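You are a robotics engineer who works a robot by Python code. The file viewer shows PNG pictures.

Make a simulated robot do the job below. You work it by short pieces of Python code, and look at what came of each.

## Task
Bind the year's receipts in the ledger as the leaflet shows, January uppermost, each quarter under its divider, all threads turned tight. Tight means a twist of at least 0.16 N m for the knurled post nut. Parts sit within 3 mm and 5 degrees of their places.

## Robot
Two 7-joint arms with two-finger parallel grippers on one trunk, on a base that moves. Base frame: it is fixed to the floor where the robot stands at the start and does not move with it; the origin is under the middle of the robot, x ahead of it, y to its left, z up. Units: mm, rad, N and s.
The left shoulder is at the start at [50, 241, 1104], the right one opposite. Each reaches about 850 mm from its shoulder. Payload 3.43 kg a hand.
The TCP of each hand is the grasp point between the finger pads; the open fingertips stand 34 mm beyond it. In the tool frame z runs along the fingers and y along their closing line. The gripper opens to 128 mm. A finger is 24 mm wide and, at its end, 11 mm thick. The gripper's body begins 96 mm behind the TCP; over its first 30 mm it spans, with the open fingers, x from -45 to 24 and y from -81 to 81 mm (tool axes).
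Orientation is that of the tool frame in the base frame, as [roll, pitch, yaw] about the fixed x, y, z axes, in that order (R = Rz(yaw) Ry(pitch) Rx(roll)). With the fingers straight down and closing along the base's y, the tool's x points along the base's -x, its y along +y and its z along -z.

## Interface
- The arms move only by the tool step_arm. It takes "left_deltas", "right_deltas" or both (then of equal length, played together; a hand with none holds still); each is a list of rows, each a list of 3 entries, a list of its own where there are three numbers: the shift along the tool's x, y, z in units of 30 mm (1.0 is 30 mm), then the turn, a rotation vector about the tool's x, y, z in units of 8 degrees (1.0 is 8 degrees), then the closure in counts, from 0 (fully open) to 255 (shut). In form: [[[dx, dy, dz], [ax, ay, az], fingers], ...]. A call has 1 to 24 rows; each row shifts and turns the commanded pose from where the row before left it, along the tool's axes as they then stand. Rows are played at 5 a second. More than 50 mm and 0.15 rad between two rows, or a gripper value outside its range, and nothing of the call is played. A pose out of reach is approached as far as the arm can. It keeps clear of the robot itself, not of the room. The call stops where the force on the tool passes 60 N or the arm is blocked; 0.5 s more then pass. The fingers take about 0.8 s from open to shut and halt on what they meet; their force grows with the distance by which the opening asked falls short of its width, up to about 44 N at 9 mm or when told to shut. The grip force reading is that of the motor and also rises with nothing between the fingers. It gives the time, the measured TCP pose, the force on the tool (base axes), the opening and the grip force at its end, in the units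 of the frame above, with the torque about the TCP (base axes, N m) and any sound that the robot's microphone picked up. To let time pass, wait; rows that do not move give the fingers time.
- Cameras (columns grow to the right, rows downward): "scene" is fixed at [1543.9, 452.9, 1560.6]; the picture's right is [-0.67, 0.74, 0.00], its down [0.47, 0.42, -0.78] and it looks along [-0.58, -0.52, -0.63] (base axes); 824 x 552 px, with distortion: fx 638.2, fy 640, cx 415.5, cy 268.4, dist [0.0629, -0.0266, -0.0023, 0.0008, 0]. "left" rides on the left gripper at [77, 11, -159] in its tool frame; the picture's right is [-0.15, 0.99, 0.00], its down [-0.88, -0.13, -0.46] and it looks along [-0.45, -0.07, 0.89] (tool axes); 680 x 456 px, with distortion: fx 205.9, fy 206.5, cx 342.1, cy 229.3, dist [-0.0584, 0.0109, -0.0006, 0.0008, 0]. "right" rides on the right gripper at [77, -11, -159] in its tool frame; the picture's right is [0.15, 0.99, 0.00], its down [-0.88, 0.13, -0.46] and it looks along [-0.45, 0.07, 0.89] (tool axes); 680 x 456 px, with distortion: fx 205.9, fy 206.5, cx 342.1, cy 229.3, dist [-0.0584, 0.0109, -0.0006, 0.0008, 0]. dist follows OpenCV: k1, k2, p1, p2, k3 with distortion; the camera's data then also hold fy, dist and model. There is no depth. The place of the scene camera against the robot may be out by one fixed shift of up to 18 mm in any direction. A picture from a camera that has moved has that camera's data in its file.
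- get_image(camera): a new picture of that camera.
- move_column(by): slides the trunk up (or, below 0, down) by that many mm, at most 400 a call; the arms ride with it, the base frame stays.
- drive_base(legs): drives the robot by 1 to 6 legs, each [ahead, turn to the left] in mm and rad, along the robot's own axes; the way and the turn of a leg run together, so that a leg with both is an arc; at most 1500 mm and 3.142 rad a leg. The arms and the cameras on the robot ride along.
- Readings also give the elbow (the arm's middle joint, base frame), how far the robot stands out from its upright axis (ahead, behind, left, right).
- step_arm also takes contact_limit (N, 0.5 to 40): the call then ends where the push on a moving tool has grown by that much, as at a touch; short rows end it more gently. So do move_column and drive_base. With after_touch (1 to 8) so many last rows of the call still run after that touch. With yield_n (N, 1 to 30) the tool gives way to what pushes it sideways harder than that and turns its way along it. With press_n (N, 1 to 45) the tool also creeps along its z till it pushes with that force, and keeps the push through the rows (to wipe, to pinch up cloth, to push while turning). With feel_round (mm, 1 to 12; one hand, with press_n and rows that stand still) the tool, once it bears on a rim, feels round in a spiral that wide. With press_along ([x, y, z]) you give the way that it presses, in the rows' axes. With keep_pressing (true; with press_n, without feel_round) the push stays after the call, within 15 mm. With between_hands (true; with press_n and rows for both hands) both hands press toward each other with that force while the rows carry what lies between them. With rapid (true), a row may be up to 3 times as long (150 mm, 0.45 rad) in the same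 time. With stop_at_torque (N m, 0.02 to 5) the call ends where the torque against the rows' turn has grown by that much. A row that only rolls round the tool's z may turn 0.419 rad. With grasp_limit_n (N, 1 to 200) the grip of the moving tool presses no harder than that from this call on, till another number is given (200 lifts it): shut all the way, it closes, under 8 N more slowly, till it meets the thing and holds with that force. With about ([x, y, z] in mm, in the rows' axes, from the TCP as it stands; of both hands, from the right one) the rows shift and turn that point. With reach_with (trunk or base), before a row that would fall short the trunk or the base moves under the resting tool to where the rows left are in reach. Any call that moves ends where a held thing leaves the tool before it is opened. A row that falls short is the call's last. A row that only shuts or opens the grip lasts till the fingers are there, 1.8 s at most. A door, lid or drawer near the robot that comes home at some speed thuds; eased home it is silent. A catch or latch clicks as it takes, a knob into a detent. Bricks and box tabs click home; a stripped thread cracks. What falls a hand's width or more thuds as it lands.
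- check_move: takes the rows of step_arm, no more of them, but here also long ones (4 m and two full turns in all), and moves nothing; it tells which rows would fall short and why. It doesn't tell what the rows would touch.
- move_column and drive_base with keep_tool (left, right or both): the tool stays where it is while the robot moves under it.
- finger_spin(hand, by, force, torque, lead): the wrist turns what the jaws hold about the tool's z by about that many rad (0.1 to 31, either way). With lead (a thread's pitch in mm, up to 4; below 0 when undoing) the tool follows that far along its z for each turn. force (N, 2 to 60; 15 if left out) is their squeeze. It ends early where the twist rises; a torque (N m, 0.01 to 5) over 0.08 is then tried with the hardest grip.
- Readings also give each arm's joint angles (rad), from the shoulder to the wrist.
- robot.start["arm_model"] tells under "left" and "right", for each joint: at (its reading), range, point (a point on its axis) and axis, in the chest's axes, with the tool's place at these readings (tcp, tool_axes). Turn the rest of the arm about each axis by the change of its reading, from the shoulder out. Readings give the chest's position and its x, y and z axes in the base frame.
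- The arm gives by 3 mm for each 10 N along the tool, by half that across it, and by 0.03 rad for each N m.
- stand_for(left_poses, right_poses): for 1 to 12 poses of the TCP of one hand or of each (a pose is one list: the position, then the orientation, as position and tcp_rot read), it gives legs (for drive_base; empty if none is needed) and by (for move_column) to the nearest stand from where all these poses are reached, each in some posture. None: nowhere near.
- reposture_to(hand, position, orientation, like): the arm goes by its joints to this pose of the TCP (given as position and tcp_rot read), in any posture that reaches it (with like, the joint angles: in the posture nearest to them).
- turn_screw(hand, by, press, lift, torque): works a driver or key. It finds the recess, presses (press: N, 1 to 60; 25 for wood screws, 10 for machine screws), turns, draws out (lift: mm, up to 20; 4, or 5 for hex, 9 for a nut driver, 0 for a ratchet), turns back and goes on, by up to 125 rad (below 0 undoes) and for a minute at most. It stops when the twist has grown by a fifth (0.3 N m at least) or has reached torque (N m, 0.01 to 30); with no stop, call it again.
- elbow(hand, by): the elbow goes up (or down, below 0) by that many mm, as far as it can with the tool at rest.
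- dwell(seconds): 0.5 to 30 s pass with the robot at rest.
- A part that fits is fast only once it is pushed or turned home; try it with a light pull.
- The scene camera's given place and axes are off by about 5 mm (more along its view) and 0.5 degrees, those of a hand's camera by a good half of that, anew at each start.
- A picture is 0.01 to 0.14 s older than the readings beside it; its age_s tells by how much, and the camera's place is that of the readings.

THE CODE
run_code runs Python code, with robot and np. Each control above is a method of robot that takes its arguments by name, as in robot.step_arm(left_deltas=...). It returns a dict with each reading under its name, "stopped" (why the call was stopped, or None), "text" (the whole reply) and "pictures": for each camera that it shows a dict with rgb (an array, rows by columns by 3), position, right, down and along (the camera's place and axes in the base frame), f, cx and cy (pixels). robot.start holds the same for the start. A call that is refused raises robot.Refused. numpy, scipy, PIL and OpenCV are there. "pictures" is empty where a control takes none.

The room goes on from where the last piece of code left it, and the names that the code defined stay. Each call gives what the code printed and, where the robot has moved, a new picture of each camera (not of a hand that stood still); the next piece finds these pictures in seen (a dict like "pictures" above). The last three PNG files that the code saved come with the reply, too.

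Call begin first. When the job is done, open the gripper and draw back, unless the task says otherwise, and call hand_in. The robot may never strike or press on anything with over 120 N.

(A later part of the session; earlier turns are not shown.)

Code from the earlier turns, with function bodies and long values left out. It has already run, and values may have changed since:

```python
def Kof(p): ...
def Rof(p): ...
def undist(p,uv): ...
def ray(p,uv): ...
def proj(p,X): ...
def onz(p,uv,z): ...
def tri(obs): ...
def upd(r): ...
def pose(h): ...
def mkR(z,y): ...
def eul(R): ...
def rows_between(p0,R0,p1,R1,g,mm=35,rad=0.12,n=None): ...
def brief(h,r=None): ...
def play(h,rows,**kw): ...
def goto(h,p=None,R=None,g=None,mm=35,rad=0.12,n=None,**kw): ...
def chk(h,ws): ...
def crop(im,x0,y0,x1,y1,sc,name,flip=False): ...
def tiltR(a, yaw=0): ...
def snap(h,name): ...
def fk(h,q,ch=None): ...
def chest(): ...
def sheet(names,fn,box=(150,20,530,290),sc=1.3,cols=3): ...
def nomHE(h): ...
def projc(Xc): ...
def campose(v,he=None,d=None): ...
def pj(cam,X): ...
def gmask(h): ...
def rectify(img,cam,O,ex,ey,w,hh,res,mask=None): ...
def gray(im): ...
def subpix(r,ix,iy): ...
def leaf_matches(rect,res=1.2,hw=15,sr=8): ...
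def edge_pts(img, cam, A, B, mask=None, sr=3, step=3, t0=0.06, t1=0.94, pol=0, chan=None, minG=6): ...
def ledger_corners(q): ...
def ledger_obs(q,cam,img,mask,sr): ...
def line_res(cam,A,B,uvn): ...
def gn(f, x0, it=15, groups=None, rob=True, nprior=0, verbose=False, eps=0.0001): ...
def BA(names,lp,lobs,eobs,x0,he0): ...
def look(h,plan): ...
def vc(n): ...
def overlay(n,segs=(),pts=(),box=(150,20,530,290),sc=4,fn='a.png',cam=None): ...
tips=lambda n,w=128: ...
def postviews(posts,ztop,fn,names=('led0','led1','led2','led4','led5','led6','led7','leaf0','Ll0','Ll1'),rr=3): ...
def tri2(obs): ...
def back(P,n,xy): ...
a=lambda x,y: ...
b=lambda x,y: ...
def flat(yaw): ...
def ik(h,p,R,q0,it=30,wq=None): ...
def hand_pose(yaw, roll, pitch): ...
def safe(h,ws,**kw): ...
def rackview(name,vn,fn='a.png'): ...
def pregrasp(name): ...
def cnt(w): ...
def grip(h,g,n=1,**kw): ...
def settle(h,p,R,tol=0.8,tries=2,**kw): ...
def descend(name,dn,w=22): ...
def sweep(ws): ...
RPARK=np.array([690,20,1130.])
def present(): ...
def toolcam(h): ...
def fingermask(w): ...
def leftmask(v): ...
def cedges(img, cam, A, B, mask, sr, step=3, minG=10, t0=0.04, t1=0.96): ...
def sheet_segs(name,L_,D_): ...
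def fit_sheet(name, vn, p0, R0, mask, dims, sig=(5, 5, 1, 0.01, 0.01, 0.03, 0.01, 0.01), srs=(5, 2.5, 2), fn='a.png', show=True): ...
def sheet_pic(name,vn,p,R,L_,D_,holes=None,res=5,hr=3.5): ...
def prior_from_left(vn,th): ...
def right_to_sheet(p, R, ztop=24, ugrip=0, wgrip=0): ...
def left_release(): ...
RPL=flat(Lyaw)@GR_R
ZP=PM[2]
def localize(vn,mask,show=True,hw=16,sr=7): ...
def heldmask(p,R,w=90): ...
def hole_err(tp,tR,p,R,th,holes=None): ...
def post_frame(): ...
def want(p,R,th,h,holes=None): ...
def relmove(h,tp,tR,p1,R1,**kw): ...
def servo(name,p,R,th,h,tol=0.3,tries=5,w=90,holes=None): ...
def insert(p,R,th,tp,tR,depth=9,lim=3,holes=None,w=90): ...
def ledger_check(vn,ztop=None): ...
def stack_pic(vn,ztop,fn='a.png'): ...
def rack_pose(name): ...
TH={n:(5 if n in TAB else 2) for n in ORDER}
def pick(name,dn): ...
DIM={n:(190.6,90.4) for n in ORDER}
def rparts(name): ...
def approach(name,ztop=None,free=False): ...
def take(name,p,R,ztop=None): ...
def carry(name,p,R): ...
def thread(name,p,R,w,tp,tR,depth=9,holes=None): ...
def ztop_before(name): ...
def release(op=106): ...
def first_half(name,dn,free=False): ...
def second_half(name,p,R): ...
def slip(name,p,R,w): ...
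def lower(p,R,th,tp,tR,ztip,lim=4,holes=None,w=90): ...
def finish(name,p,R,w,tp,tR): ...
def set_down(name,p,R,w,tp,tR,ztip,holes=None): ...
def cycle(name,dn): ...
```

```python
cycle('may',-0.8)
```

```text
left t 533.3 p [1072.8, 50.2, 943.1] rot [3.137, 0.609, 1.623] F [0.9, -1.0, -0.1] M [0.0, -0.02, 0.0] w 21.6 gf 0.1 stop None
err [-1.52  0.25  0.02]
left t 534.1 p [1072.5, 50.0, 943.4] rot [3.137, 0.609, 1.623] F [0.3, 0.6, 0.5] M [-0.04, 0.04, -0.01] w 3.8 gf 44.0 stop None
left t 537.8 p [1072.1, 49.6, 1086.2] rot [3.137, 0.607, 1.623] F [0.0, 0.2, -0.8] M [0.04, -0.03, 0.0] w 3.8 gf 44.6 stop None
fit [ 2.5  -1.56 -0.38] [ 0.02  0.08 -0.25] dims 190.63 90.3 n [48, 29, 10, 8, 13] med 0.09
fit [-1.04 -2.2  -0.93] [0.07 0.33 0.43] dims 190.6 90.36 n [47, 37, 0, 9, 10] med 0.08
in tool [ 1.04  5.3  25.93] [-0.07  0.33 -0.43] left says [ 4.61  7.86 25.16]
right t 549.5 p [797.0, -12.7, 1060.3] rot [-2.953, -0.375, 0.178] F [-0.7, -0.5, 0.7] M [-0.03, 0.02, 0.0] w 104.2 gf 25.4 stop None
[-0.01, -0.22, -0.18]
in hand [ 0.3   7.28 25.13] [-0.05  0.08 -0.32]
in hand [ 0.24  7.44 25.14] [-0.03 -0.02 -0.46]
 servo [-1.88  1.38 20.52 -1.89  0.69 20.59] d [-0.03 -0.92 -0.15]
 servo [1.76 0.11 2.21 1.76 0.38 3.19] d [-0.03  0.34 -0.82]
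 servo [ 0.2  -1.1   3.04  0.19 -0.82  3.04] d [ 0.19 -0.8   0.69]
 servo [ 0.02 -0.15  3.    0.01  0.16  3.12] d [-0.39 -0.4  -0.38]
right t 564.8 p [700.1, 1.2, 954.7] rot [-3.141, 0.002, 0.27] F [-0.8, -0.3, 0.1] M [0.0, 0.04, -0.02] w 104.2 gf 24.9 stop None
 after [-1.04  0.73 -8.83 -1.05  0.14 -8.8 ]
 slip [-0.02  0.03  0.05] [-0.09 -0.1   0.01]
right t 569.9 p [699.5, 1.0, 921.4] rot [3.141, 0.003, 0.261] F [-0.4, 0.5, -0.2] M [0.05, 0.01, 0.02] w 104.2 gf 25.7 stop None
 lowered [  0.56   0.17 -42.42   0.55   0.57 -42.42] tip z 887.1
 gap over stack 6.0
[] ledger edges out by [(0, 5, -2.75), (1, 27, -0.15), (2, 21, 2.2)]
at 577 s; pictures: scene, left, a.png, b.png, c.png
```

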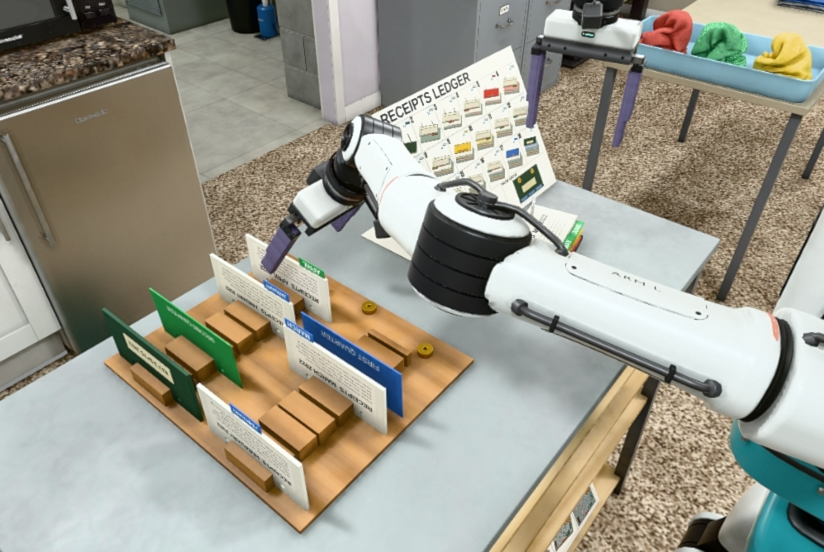

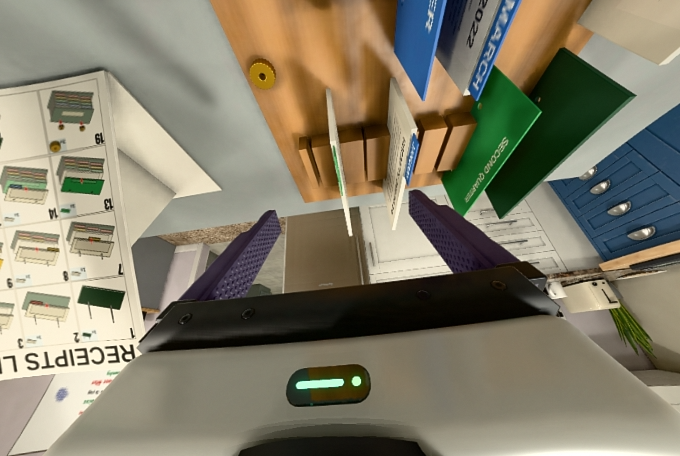

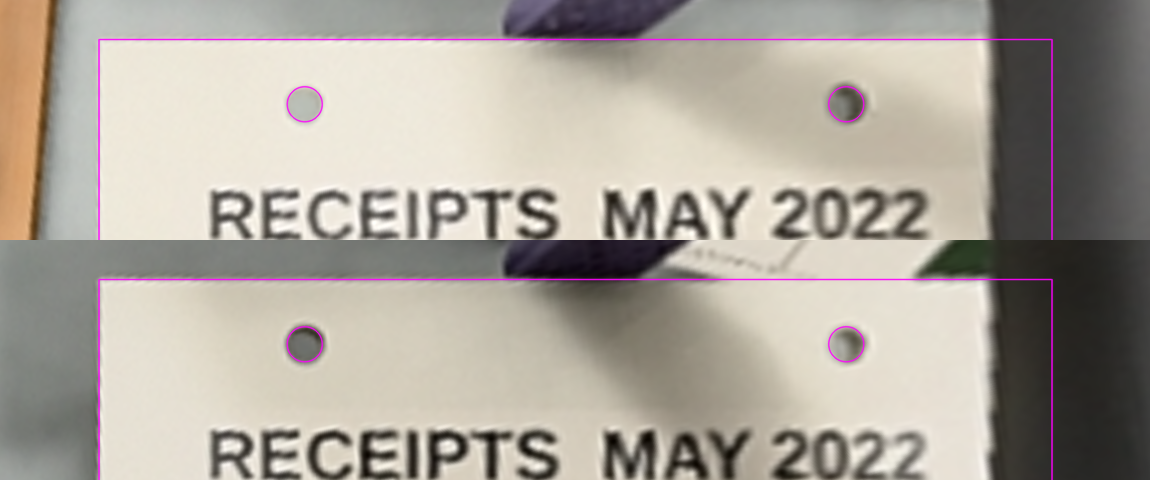

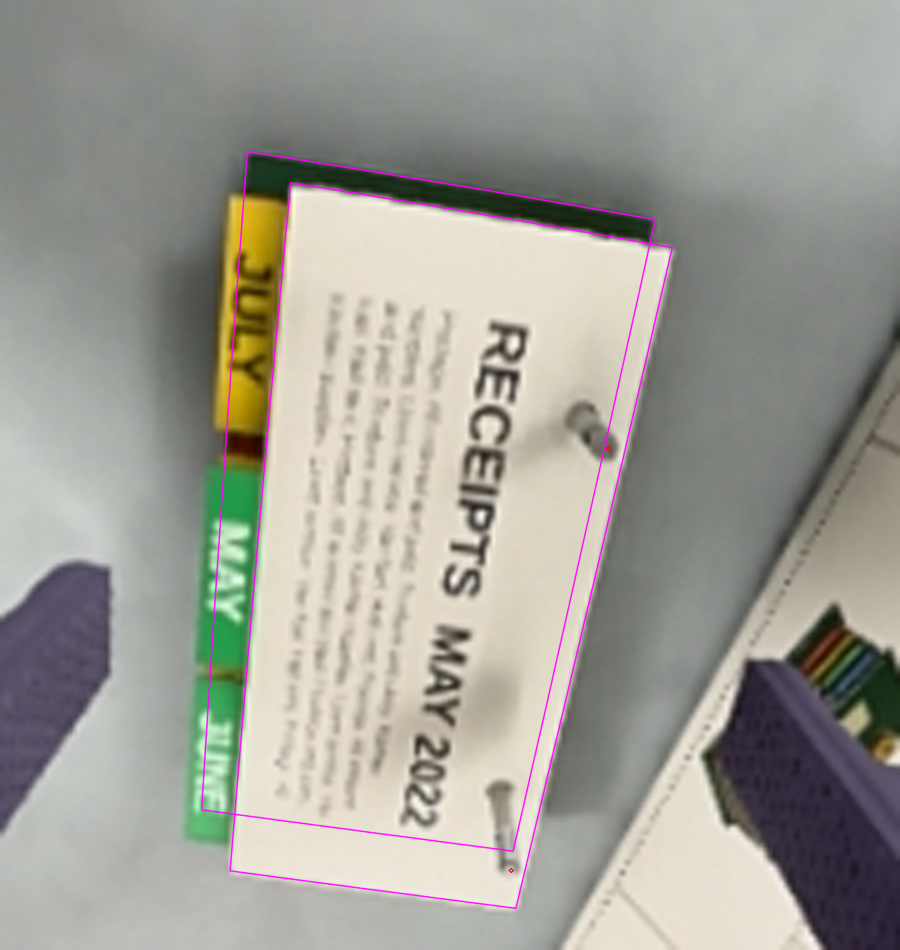

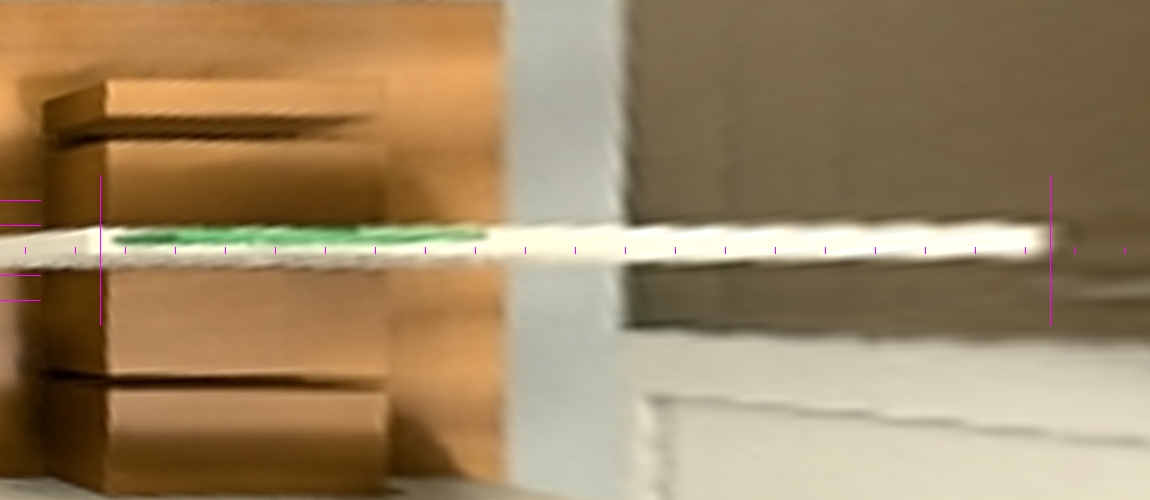

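```python
cycle('apr',-1.6)
```

```text
left t 581.5 p [1084.6, -165.3, 943.3] rot [3.141, 0.613, 1.625] F [-0.8, -1.0, -0.2] M [-0.01, 0.03, -0.01] w 22.5 gf 0.1 stop None
err [-1.19  0.05  0.76]
left t 582.3 p [1084.1, -165.5, 943.5] rot [3.133, 0.609, 1.62] F [0.3, 0.0, -0.6] M [-0.02, -0.01, -0.02] w 4.2 gf 44.9 stop None
left t 586.1 p [1085.0, -164.8, 1089.2] rot [3.133, 0.607, 1.623] F [-0.1, -0.5, -0.4] M [0.02, -0.02, 0.0] w 4.2 gf 44.1 stop None
fit [-0.88  0.79 -1.07] [-0.01  0.01 -0.34] dims 190.64 90.25 n [52, 29, 9, 31] med 0.09
fit [ 1.24 -1.88 -3.2 ] [-0.02  0.32  0.36] dims 190.6 90.25 n [53, 35, 0, 29] med 0.1
in tool [-1.24 -1.88 28.2 ] [ 0.02  0.32 -0.36] left says [-0.33 -0.2  28.11]
right t 599.3 p [801.8, -20.1, 1059.8] rot [-2.95, -0.376, 0.184] F [-0.7, 1.1, 0.3] M [0.0, 0.03, 0.02] w 89.0 gf 24.9 stop None
[-0.15, 0.25, -0.1]
in hand [-1.57 -0.11 24.7 ] [-0.05  0.37 -0.26]
in hand [-1.67 -0.06 24.68] [-0.05  0.28 -0.36]
 servo [-1.72  0.11 18.54 -1.73 -0.16 18.23] d [ 0.82 -0.57 -1.13]
 servo [-0.44 -0.88  3.5  -0.45 -0.18  3.69] d [-0.05 -0.51 -0.33]
right t 614.2 p [703.3, -6.4, 953.4] rot [3.139, 0.009, 0.268] F [-0.2, -0.2, 0.0] M [-0.03, -0.02, -0.02] w 89.0 gf 24.7 stop None
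 after [ 0.62  0.73 -9.48  0.61  0.56 -9.39]
 slip [-0.04 -0.09 -0.13] [ 0.1  -0.15 -0.02]
right t 618.2 p [703.5, -3.5, 927.3] rot [3.139, 0.009, 0.268] F [0.0, -0.3, 0.3] M [-0.03, -0.03, -0.04] w 89.0 gf 24.3 stop None
 lowered [ -0.74  -0.86 -35.84  -0.75  -1.02 -35.75] tip z 893.1
 gap over stack 7.6
[] ledger edges out by [(2, 17, 2.02)]
at 626 s; pictures: scene, left, a.png, b.png, c.png
```

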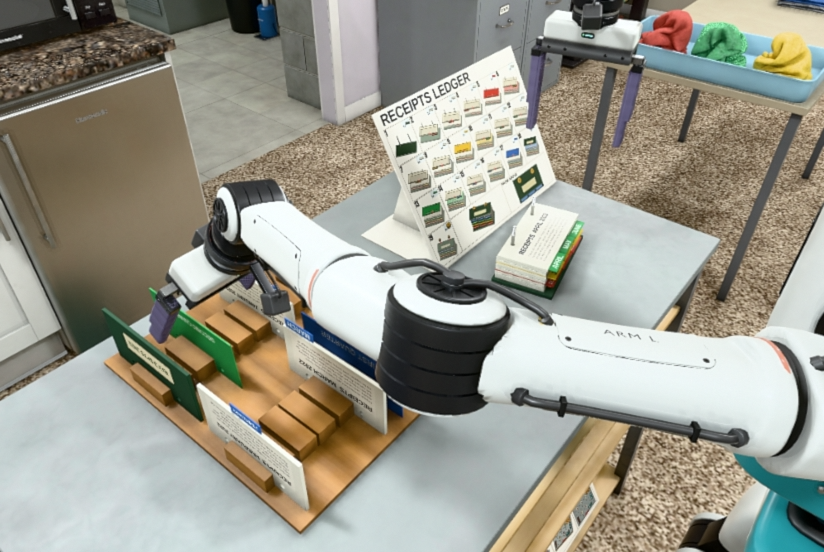

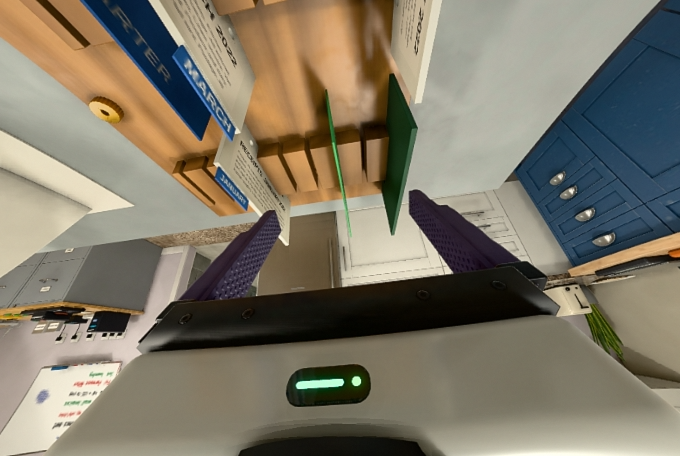

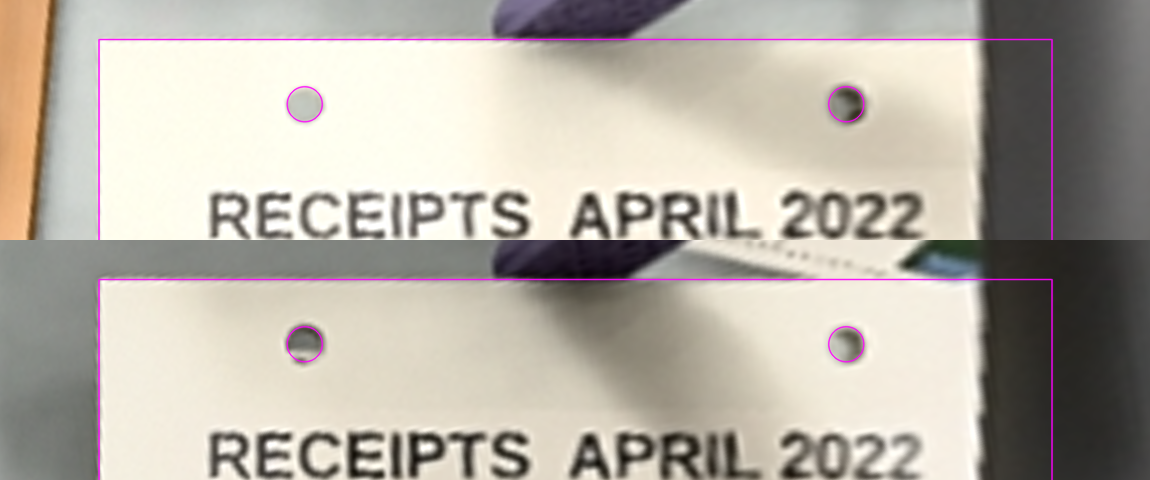

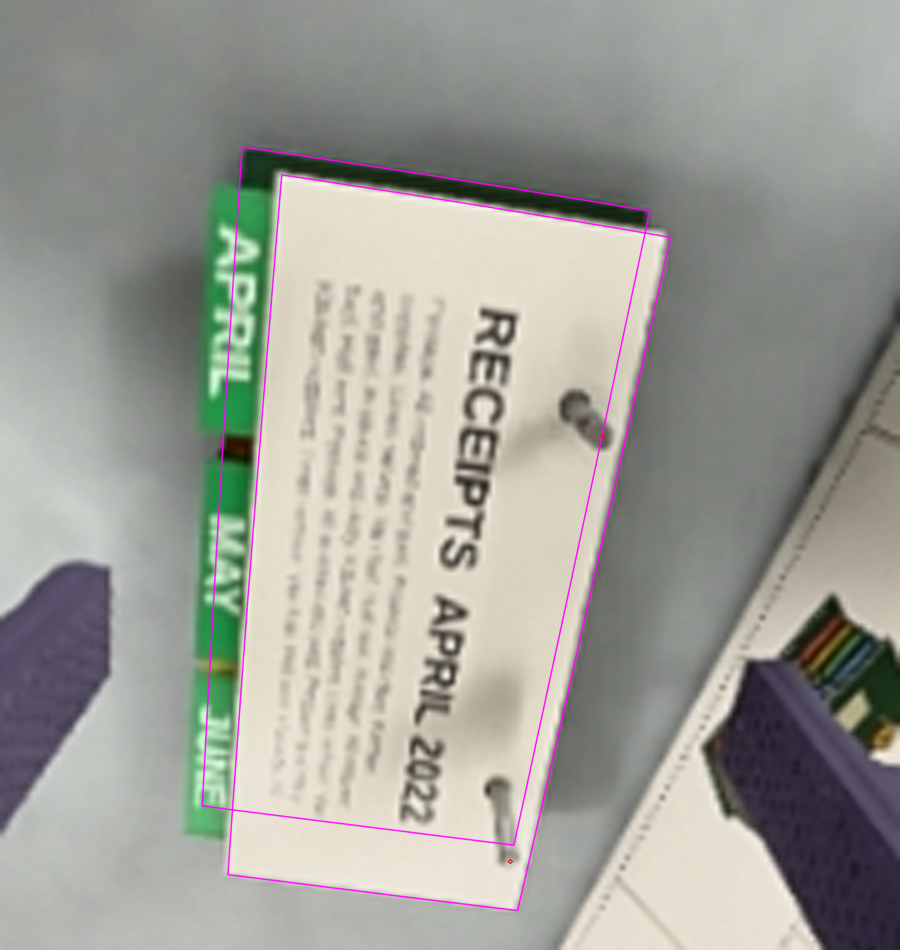

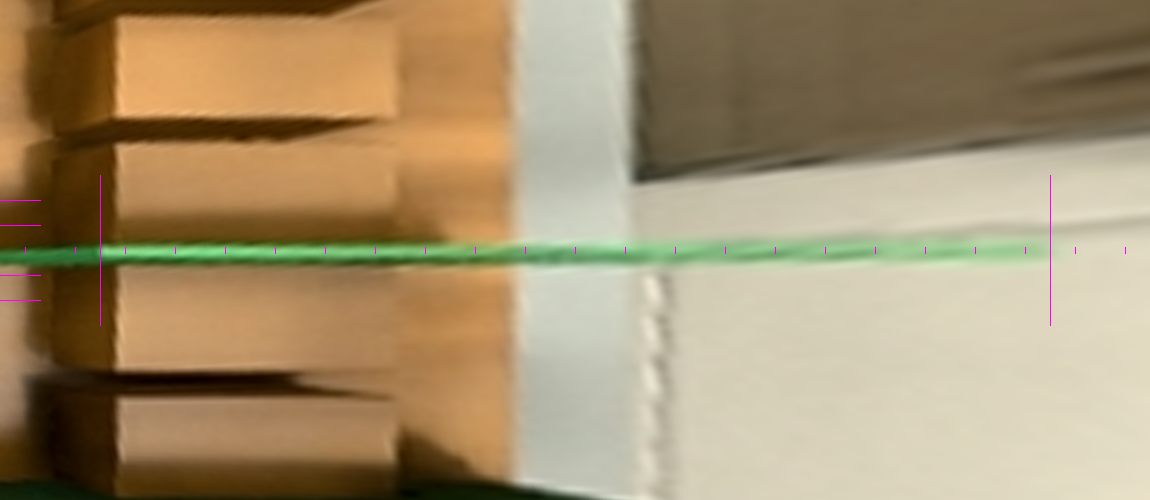

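```python
cycle('q2',-0.8)
```

```text
left t 629.8 p [1264.0, -156.1, 943.0] rot [3.139, 0.613, 1.622] F [-1.6, 0.2, -0.1] M [-0.02, -0.01, -0.02] w 22.3 gf 0.0 stop None
err [-0.52  0.35 -1.4 ]
left t 630.6 p [1264.2, -155.7, 943.1] rot [3.141, 0.613, 1.622] F [-0.4, 0.1, 0.3] M [0.01, 0.04, 0.0] w 0.7 gf 43.4 stop None
left t 634.3 p [1264.2, -156.5, 1090.0] rot [3.141, 0.611, 1.624] F [0.2, -0.2, -0.5] M [0.04, 0.03, -0.01] w 0.7 gf 43.3 stop None
fit [-1.76 -1.44  1.47] [0.03 0.14 0.17] dims 189.64 89.77 n [51, 29, 21, 37] med 0.08
fit [-1.57 -0.41 -1.45] [ 0.01 -0.01  0.1 ] dims 189.6 89.68 n [55, 36, 0, 38] med 0.08
in tool [ 1.57 -0.41 29.45] [-0.01 -0.01 -0.1 ] left says [ 1.77  2.41 30.82]
right t 648.1 p [797.8, -20.9, 1059.4] rot [-2.961, -0.382, 0.192] F [0.7, -0.7, -0.1] M [0.03, 0.01, 0.02] w 88.9 gf 24.9 stop None
[0.04, 0.23, -0.03]
in hand [ 2.03 -0.16 27.15] [-0.05  0.01 -0.12]
in hand [ 1.95 -0.2  26.87] [-0.05  0.03 -0.19]
 servo [-1.05  1.54 19.85 -1.06  1.26 19.9 ] d [-0.11 -1.12  0.29]
 servo [-0.04  0.52  1.9  -0.05  0.16  1.97] d [ 0.4  -0.8  -0.13]
right t 662.5 p [699.0, -5.2, 954.8] rot [3.14, -0.002, 0.271] F [-0.1, -0.1, -0.1] M [-0.02, 0.0, 0.03] w 88.9 gf 25.1 stop None
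 after [ 0.18 -0.37 -8.08  0.17 -0.67 -7.61]
 slip [-0.   -0.03  0.21] [ 0.34 -0.11 -0.05]
right t 666.0 p [700.0, -5.4, 930.7] rot [3.138, -0.002, 0.271] F [0.1, -0.1, 0.5] M [-0.04, 0.04, 0.01] w 88.9 gf 25.1 stop None
 lowered [ -0.83  -0.4  -32.22  -0.84  -0.7  -31.73] tip z 896.3
 gap over stack 6.4
[] ledger edges out by [(1, 27, -0.29), (2, 16, 1.96)]
at 673 s; pictures: scene, left, a.png, b.png, c.png
```

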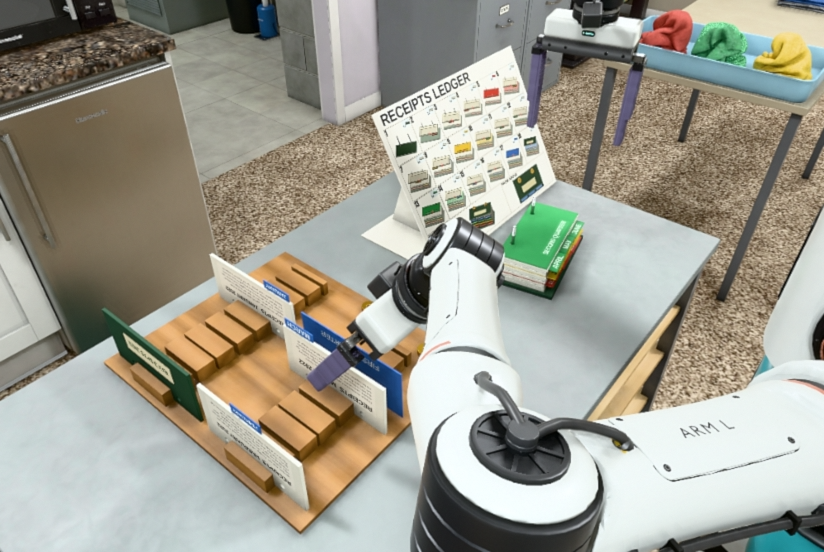

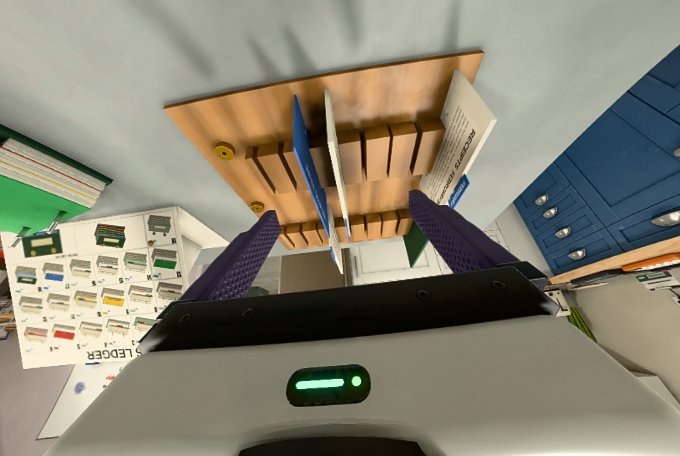

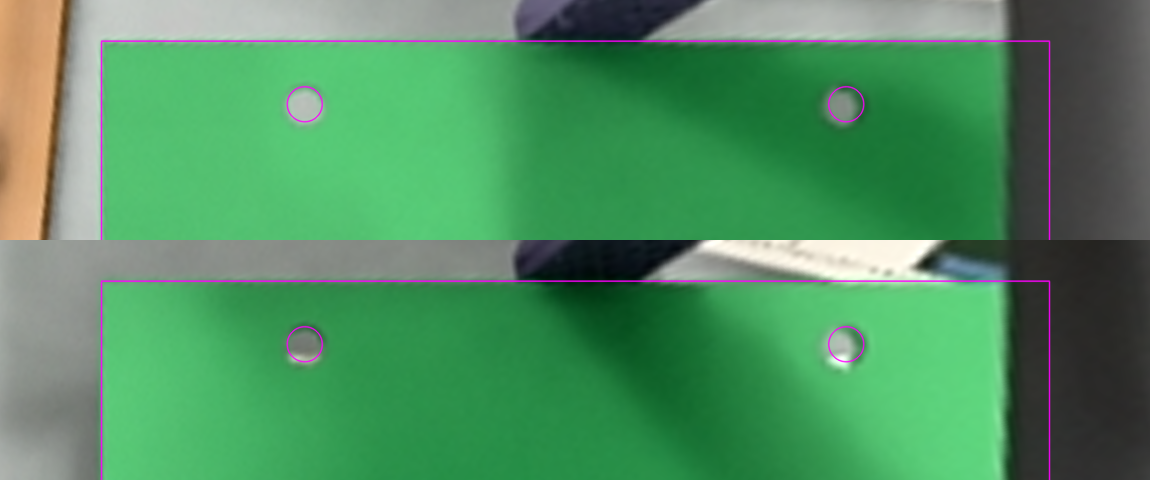

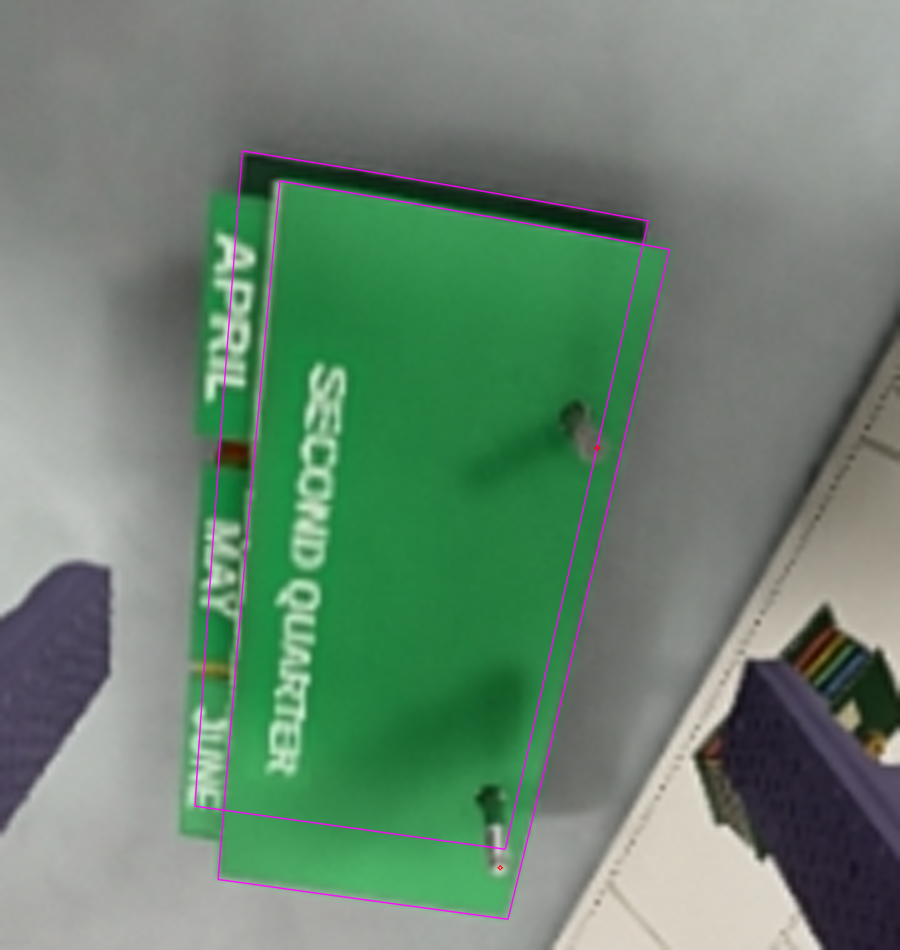

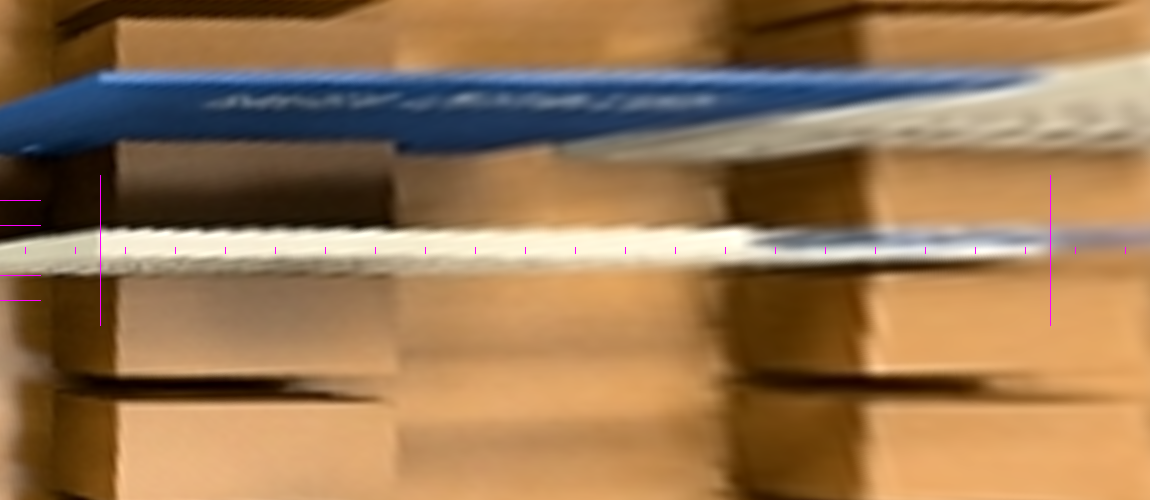

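```python
cycle('mar',-1.4)
```

```text
left t 677.4 p [1180.9, 54.6, 943.4] rot [-3.14, 0.605, 1.624] F [0.2, -0.1, 0.0] M [0.02, 0.01, 0.02] w 22.4 gf 0.1 stop None
err [ 0.03 -0.05  0.2 ]
left t 678.1 p [1180.8, 54.6, 943.3] rot [-3.14, 0.605, 1.623] F [-0.2, 0.5, -0.2] M [0.01, 0.01, -0.06] w 3.7 gf 43.9 stop None
left t 681.8 p [1180.8, 57.9, 1090.2] rot [-3.141, 0.602, 1.625] F [0.2, 0.5, -0.2] M [0.09, 0.01, 0.0] w 3.7 gf 43.7 stop None
fit [1.12 0.36 0.66] [ 0.06  0.   -0.42] dims 190.64 90.34 n [51, 30, 21, 26] med 0.11
fit [ 0.   -1.76 -0.41] [ 0.03  0.57 -0.09] dims 190.6 90.38 n [49, 36, 0, 31] med 0.08
in tool [-0.   -1.76 25.41] [-0.03  0.57  0.09] left says [ 0.8   0.19 25.47]
right t 694.6 p [798.6, -19.2, 1057.5] rot [-2.956, -0.377, 0.183] F [0.8, 0.5, 0.2] M [-0.04, 0.0, -0.01] w 89.0 gf 24.6 stop None
[-0.03, 0.02, -0.09]
in hand [-0.02 -0.26 24.58] [-0.02  0.13  0.09]
in hand [-0.07 -0.19 24.52] [-0.01  0.    0.01]
 servo [-0.43  1.3  19.95 -0.44  1.28 20.39] d [ 0.16 -0.68 -1.5 ]
 servo [-0.7  -0.3   2.64 -0.71 -0.34  3.09] d [-1.02  0.46  1.39]
right t 708.5 p [700.9, -6.2, 954.5] rot [-3.135, 0.003, 0.272] F [-0.6, 0.3, -0.3] M [0.01, 0.02, -0.02] w 89.0 gf 24.7 stop None
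 after [ 0.53 -0.14 -8.81  0.52 -0.18 -8.75]
 slip [-0.06  0.08 -0.08] [-0.08 -0.27  0.04]
right t 711.9 p [702.6, -5.2, 933.5] rot [3.139, -0.002, 0.273] F [-0.9, 0.4, 0.0] M [0.01, 0.02, -0.03] w 89.0 gf 25.0 stop None
 lowered [ -0.47   0.41 -28.67  -0.48   0.33 -28.18] tip z 900.4
 gap over stack 7.9
[] ledger edges out by [(0, 7, -1.79), (2, 14, 2.45)]
at 720 s; pictures: scene, left, a.png, b.png, c.png
```

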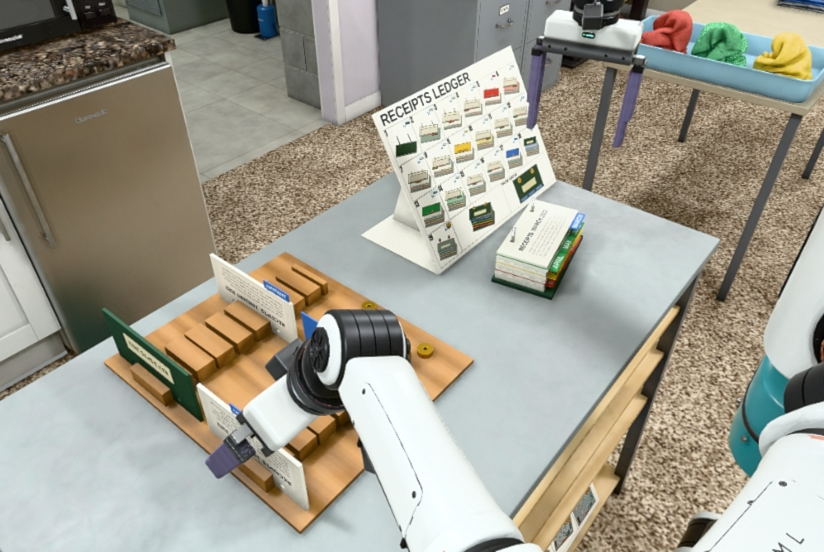

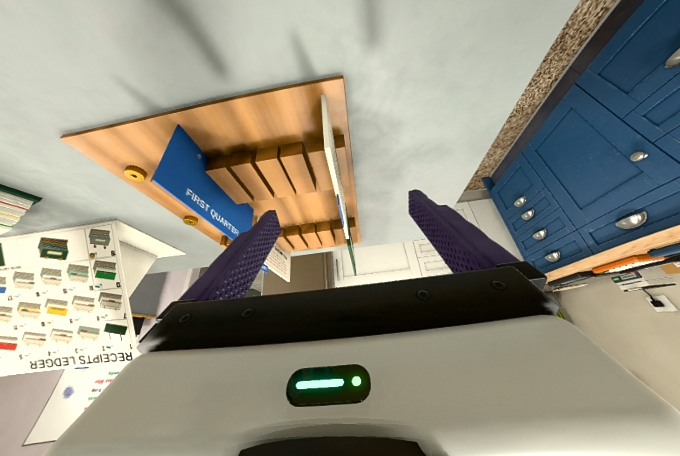

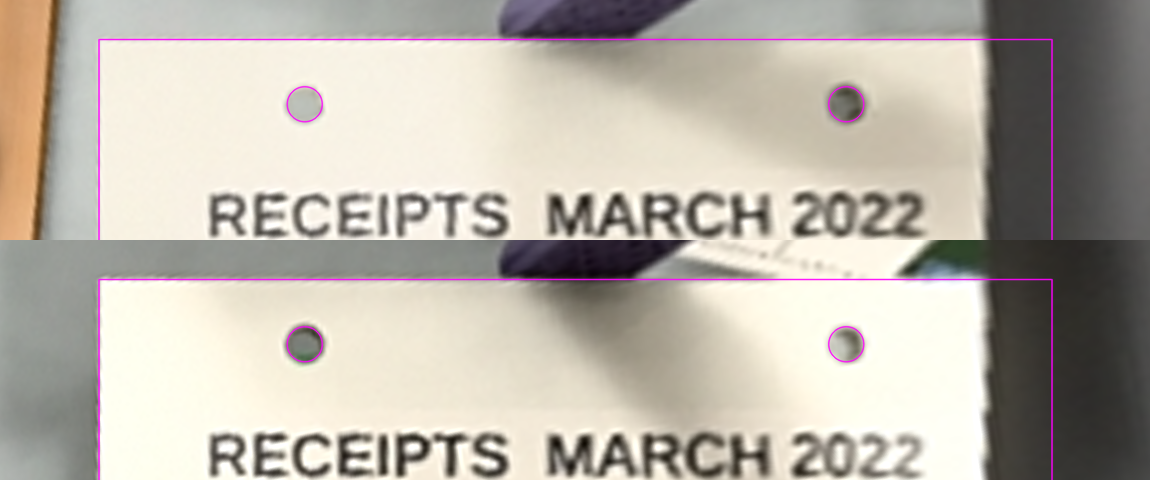

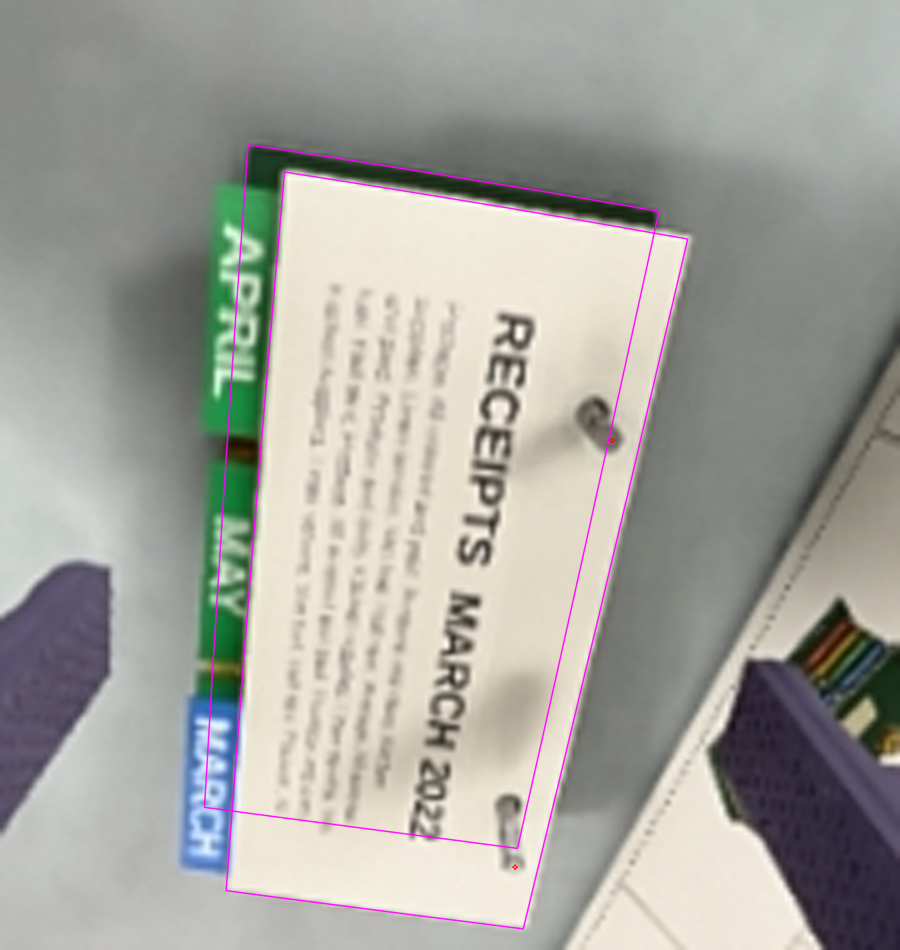

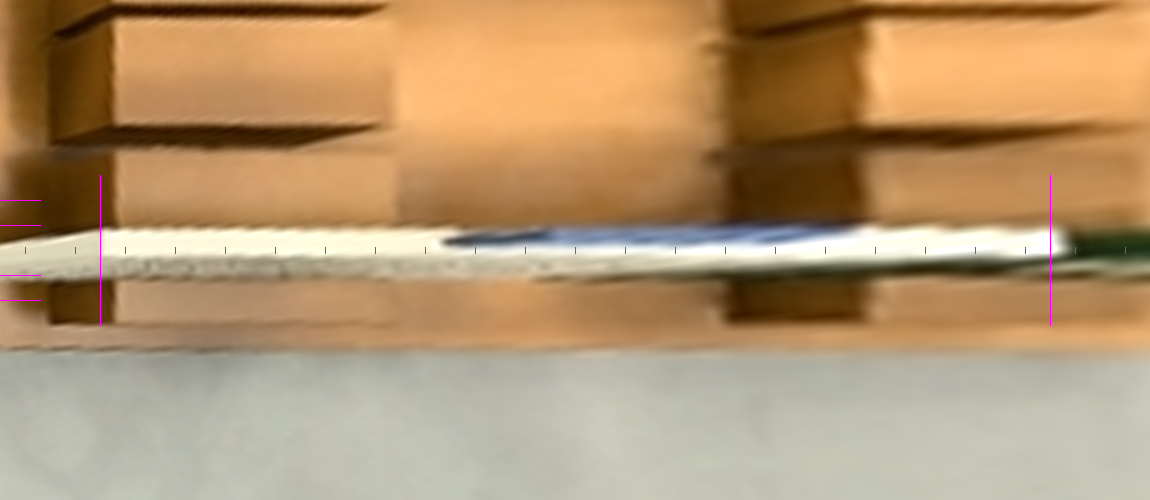

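```python
def set_down(name,p,R,w,tp,tR,ztip,holes=None):
    for k in range(6):
        r,tp,tR,e=lower(p,R,TH[name],tp,tR,ztip,holes=holes,w=w)
        zu=e[:,2].max()+ZP;gap=zu-ztop_before(name);print(' gap over stack',round(gap,1),'underside',round(zu,1))
        if gap<9 and zu<915.2: break
        slip(name,p,R,w)
    else: raise Exception('stopped high')
    release(w+16)
    snap('right','st_'+name);ledger_check('st_'+name);stack_pic('st_'+name,ztop_before(name)+TH[name]+1,'b.png')
    safe('right',[(RPARK,RPL)])
cycle('feb',-1.5)
```

```text
left t 724.8 p [1324.3, 63.4, 943.8] rot [-3.135, 0.608, 1.628] F [0.7, 0.6, -0.2] M [-0.02, 0.03, 0.0] w 22.9 gf 0.1 stop None
err [-0.88 -0.45 -0.83]
left t 725.6 p [1324.3, 63.1, 943.7] rot [-3.135, 0.608, 1.628] F [-0.1, 0.8, 0.5] M [-0.04, 0.0, -0.04] w 3.9 gf 44.1 stop None
left t 729.1 p [1324.6, 62.7, 1087.6] rot [-3.135, 0.607, 1.628] F [-0.3, -0.7, 0.1] M [0.06, 0.01, -0.02] w 3.9 gf 44.0 stop None
fit [2.39 0.4  0.52] [-0.06 -0.06 -0.33] dims 190.61 90.39 n [51, 30, 9, 7, 13] med 0.1
fit [-0.62 -0.27  0.48] [ 0.12  0.44 -0.04] dims 190.6 90.42 n [55, 37, 0, 9, 7] med 0.08
in tool [ 0.62  7.23 24.52] [-0.12  0.44  0.04] left says [ 4.    8.77 22.39]
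right t 742.2 p [795.7, -13.3, 1058.7] rot [-2.958, -0.379, 0.187] F [0.6, -0.5, -0.2] M [-0.03, 0.0, 0.04] w 104.2 gf 24.4 stop None
[-0.03, -0.04, 0.11]
in hand [ 1.    7.36 24.1 ] [-0.07  0.3  -0.02]
in hand [ 0.92  7.48 24.06] [-0.06  0.21 -0.16]
 servo [ 1.6  -0.49 20.49  1.59 -0.45 20.76] d [ 0.87  0.47 -0.4 ]
 servo [-0.99  0.48  2.06 -1.   -0.31  1.86] d [ 0.12  0.54 -0.42]
 servo [ 0.   -0.01  2.87 -0.01 -0.06  3.14] d [ 0.99  1.57 -1.01]
right t 757.0 p [699.5, 1.2, 955.1] rot [3.14, 0.005, 0.27] F [-0.6, 0.0, -0.1] M [0.02, -0.04, 0.0] w 104.0 gf 24.0 stop None
 after [ 0.06  0.29 -8.16  0.05  0.34 -7.92]
 slip [-0.01 -0.09  0.1 ] [ 0.29 -0.22 -0.06]
right t 759.7 p [697.7, 2.1, 938.9] rot [3.138, 0.005, 0.272] F [0.0, -0.4, 0.8] M [-0.01, 0.02, 0.03] w 104.0 gf 23.9 stop None
 lowered [  0.53  -1.   -24.95   0.53  -1.14 -24.69] tip z 903.5
 gap over stack 6.7 underside 908.7
[] ledger edges out by [(0, 4, 0.52), (1, 21, -0.11), (2, 18, -0.06)]
at 767 s; pictures: scene, right, left, a.png, b.png, c.png
```

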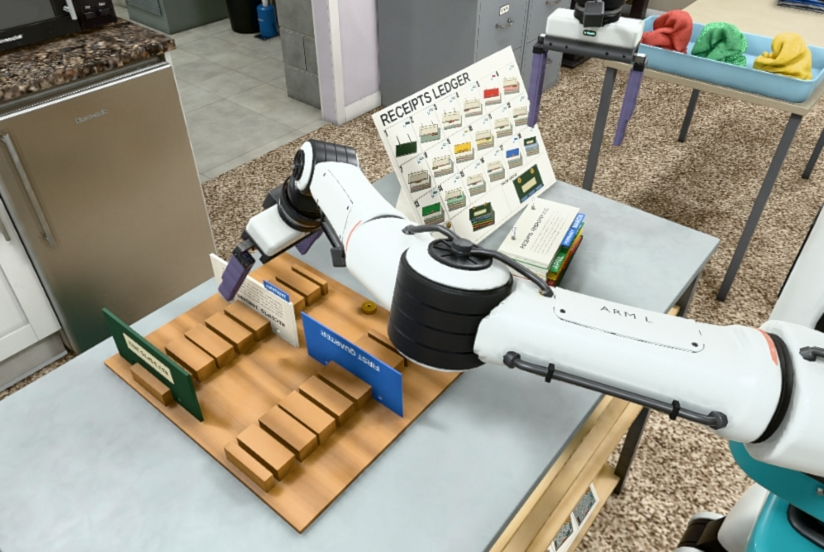

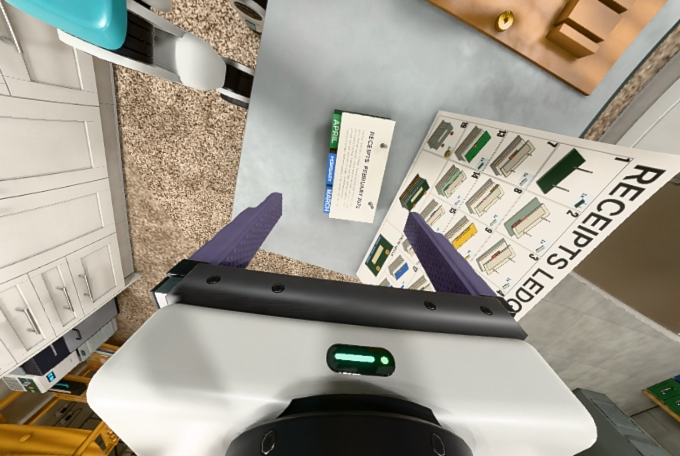

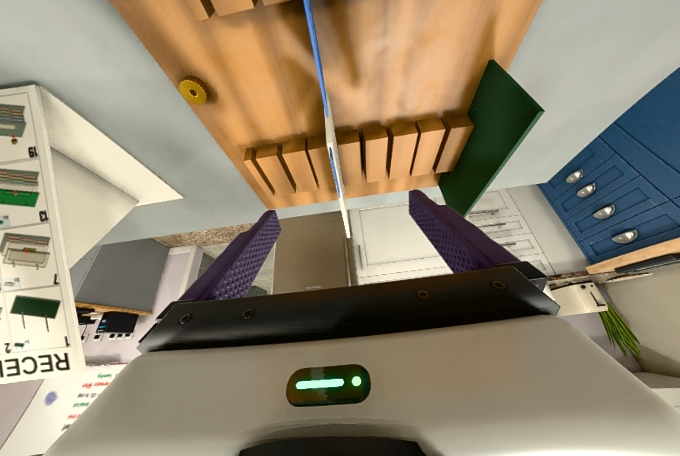

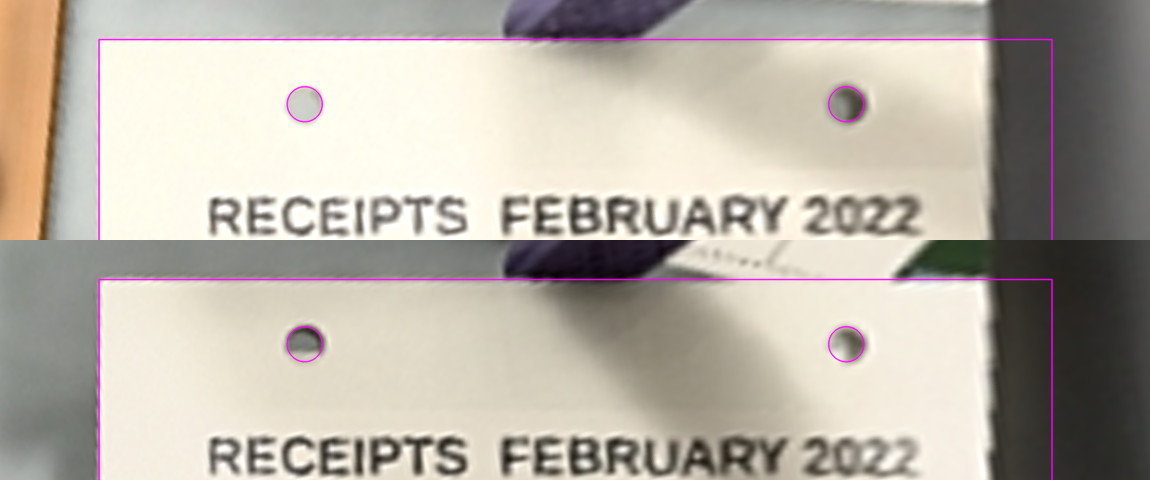

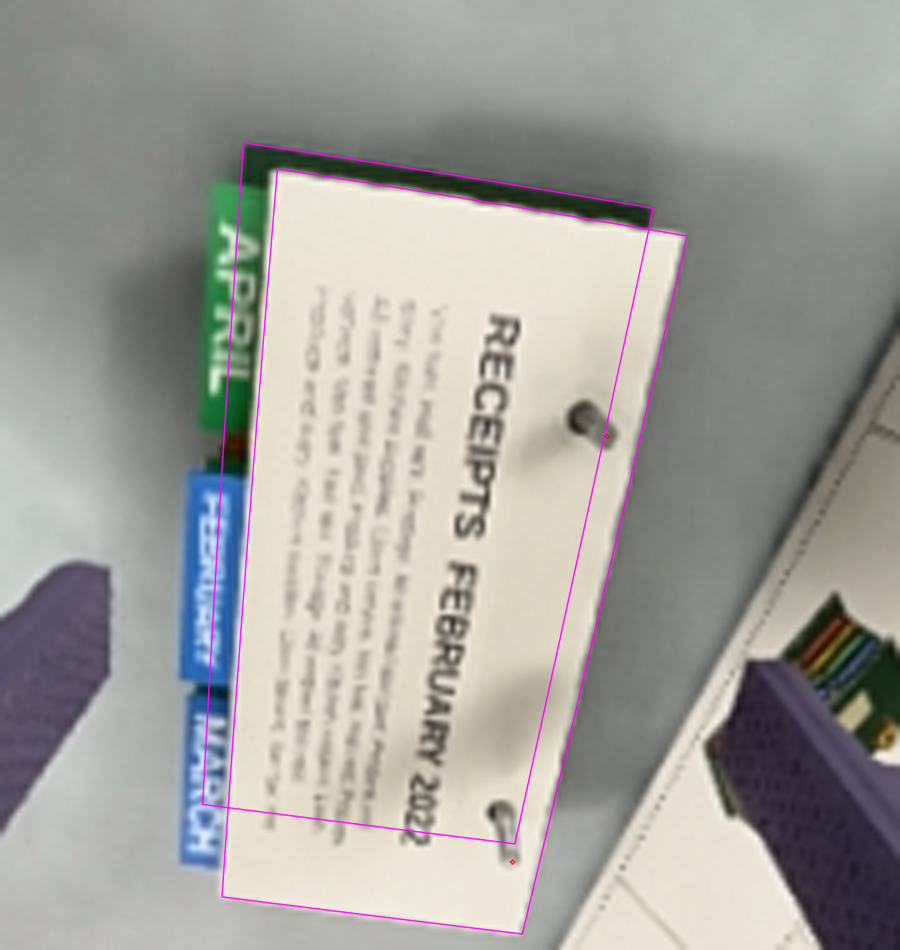

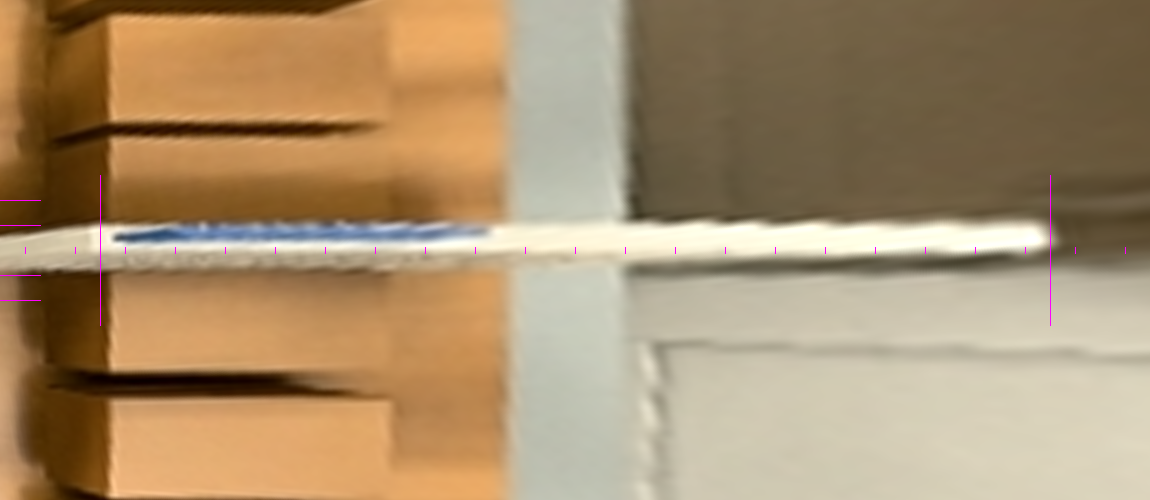

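```python
cycle('jan',-2.2)
```

```text
left t 771.8 p [1156.7, -163.0, 942.2] rot [-3.138, 0.615, 1.627] F [0.2, 0.2, -0.4] M [-0.02, 0.0, 0.03] w 22.2 gf 0.0 stop None
err [0.47 1.15 1.08]
left t 772.8 p [1156.5, -163.1, 942.5] rot [3.139, 0.61, 1.626] F [-0.2, 0.0, 0.0] M [0.01, -0.01, 0.0] w 3.8 gf 44.2 stop None
left t 776.6 p [1154.9, -161.7, 1089.1] rot [3.141, 0.609, 1.625] F [-0.9, 0.6, -0.6] M [0.03, -0.01, 0.0] w 3.8 gf 43.5 stop None
fit [-1.66 -0.   -1.42] [-0.15 -0.03 -0.22] dims 190.6 90.32 n [52, 30, 10, 28] med 0.13
fit [ 0.19  0.38 -0.71] [0.08 0.22 0.06] dims 190.6 90.37 n [49, 36, 0, 28] med 0.11
in tool [-0.19  0.38 25.71] [-0.08  0.22 -0.06] left says [-0.76  2.82 23.43]
right t 790.5 p [802.0, -21.6, 1058.2] rot [-2.951, -0.376, 0.19] F [0.7, 1.0, -0.3] M [0.0, 0.01, -0.07] w 89.1 gf 25.0 stop None
[-0.15, -0.32, 0.1]
in hand [ 0.07 -0.19 24.08] [-0.05  0.21 -0.12]
in hand [-0.04 -0.23 23.8 ] [-0.04  0.14 -0.2 ]
 servo [-1.77 -0.58 19.53 -1.78 -0.76 19.47] d [-0.08  0.01 -0.08]
 servo [ 0.72  0.16  2.81  0.72 -0.03  2.74] d [ 0.42 -1.2  -0.19]
right t 804.7 p [700.2, -6.6, 952.8] rot [-3.137, 0.0, 0.27] F [-0.3, -0.4, 0.3] M [0.0, 0.02, 0.0] w 89.1 gf 25.5 stop None
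 after [  0.03  -0.7  -10.02   0.02  -0.88  -9.2 ]
 slip [-0.01  0.11  0.17] [-0.04 -0.22  0.  ]
right t 806.4 p [701.9, -5.0, 944.2] rot [-3.14, 0.008, 0.268] F [-0.3, 0.2, -0.1] M [-0.02, -0.01, 0.0] w 89.1 gf 24.9 stop None
 lowered [ -0.58  -0.15 -19.38  -0.59  -0.13 -19.48] tip z 908.9
 gap over stack 7.0 underside 914.0
[] ledger edges out by [(0, 4, 1.46), (2, 28, -2.54)]
at 814 s; pictures: scene, right, left, a.png, b.png, c.png
```

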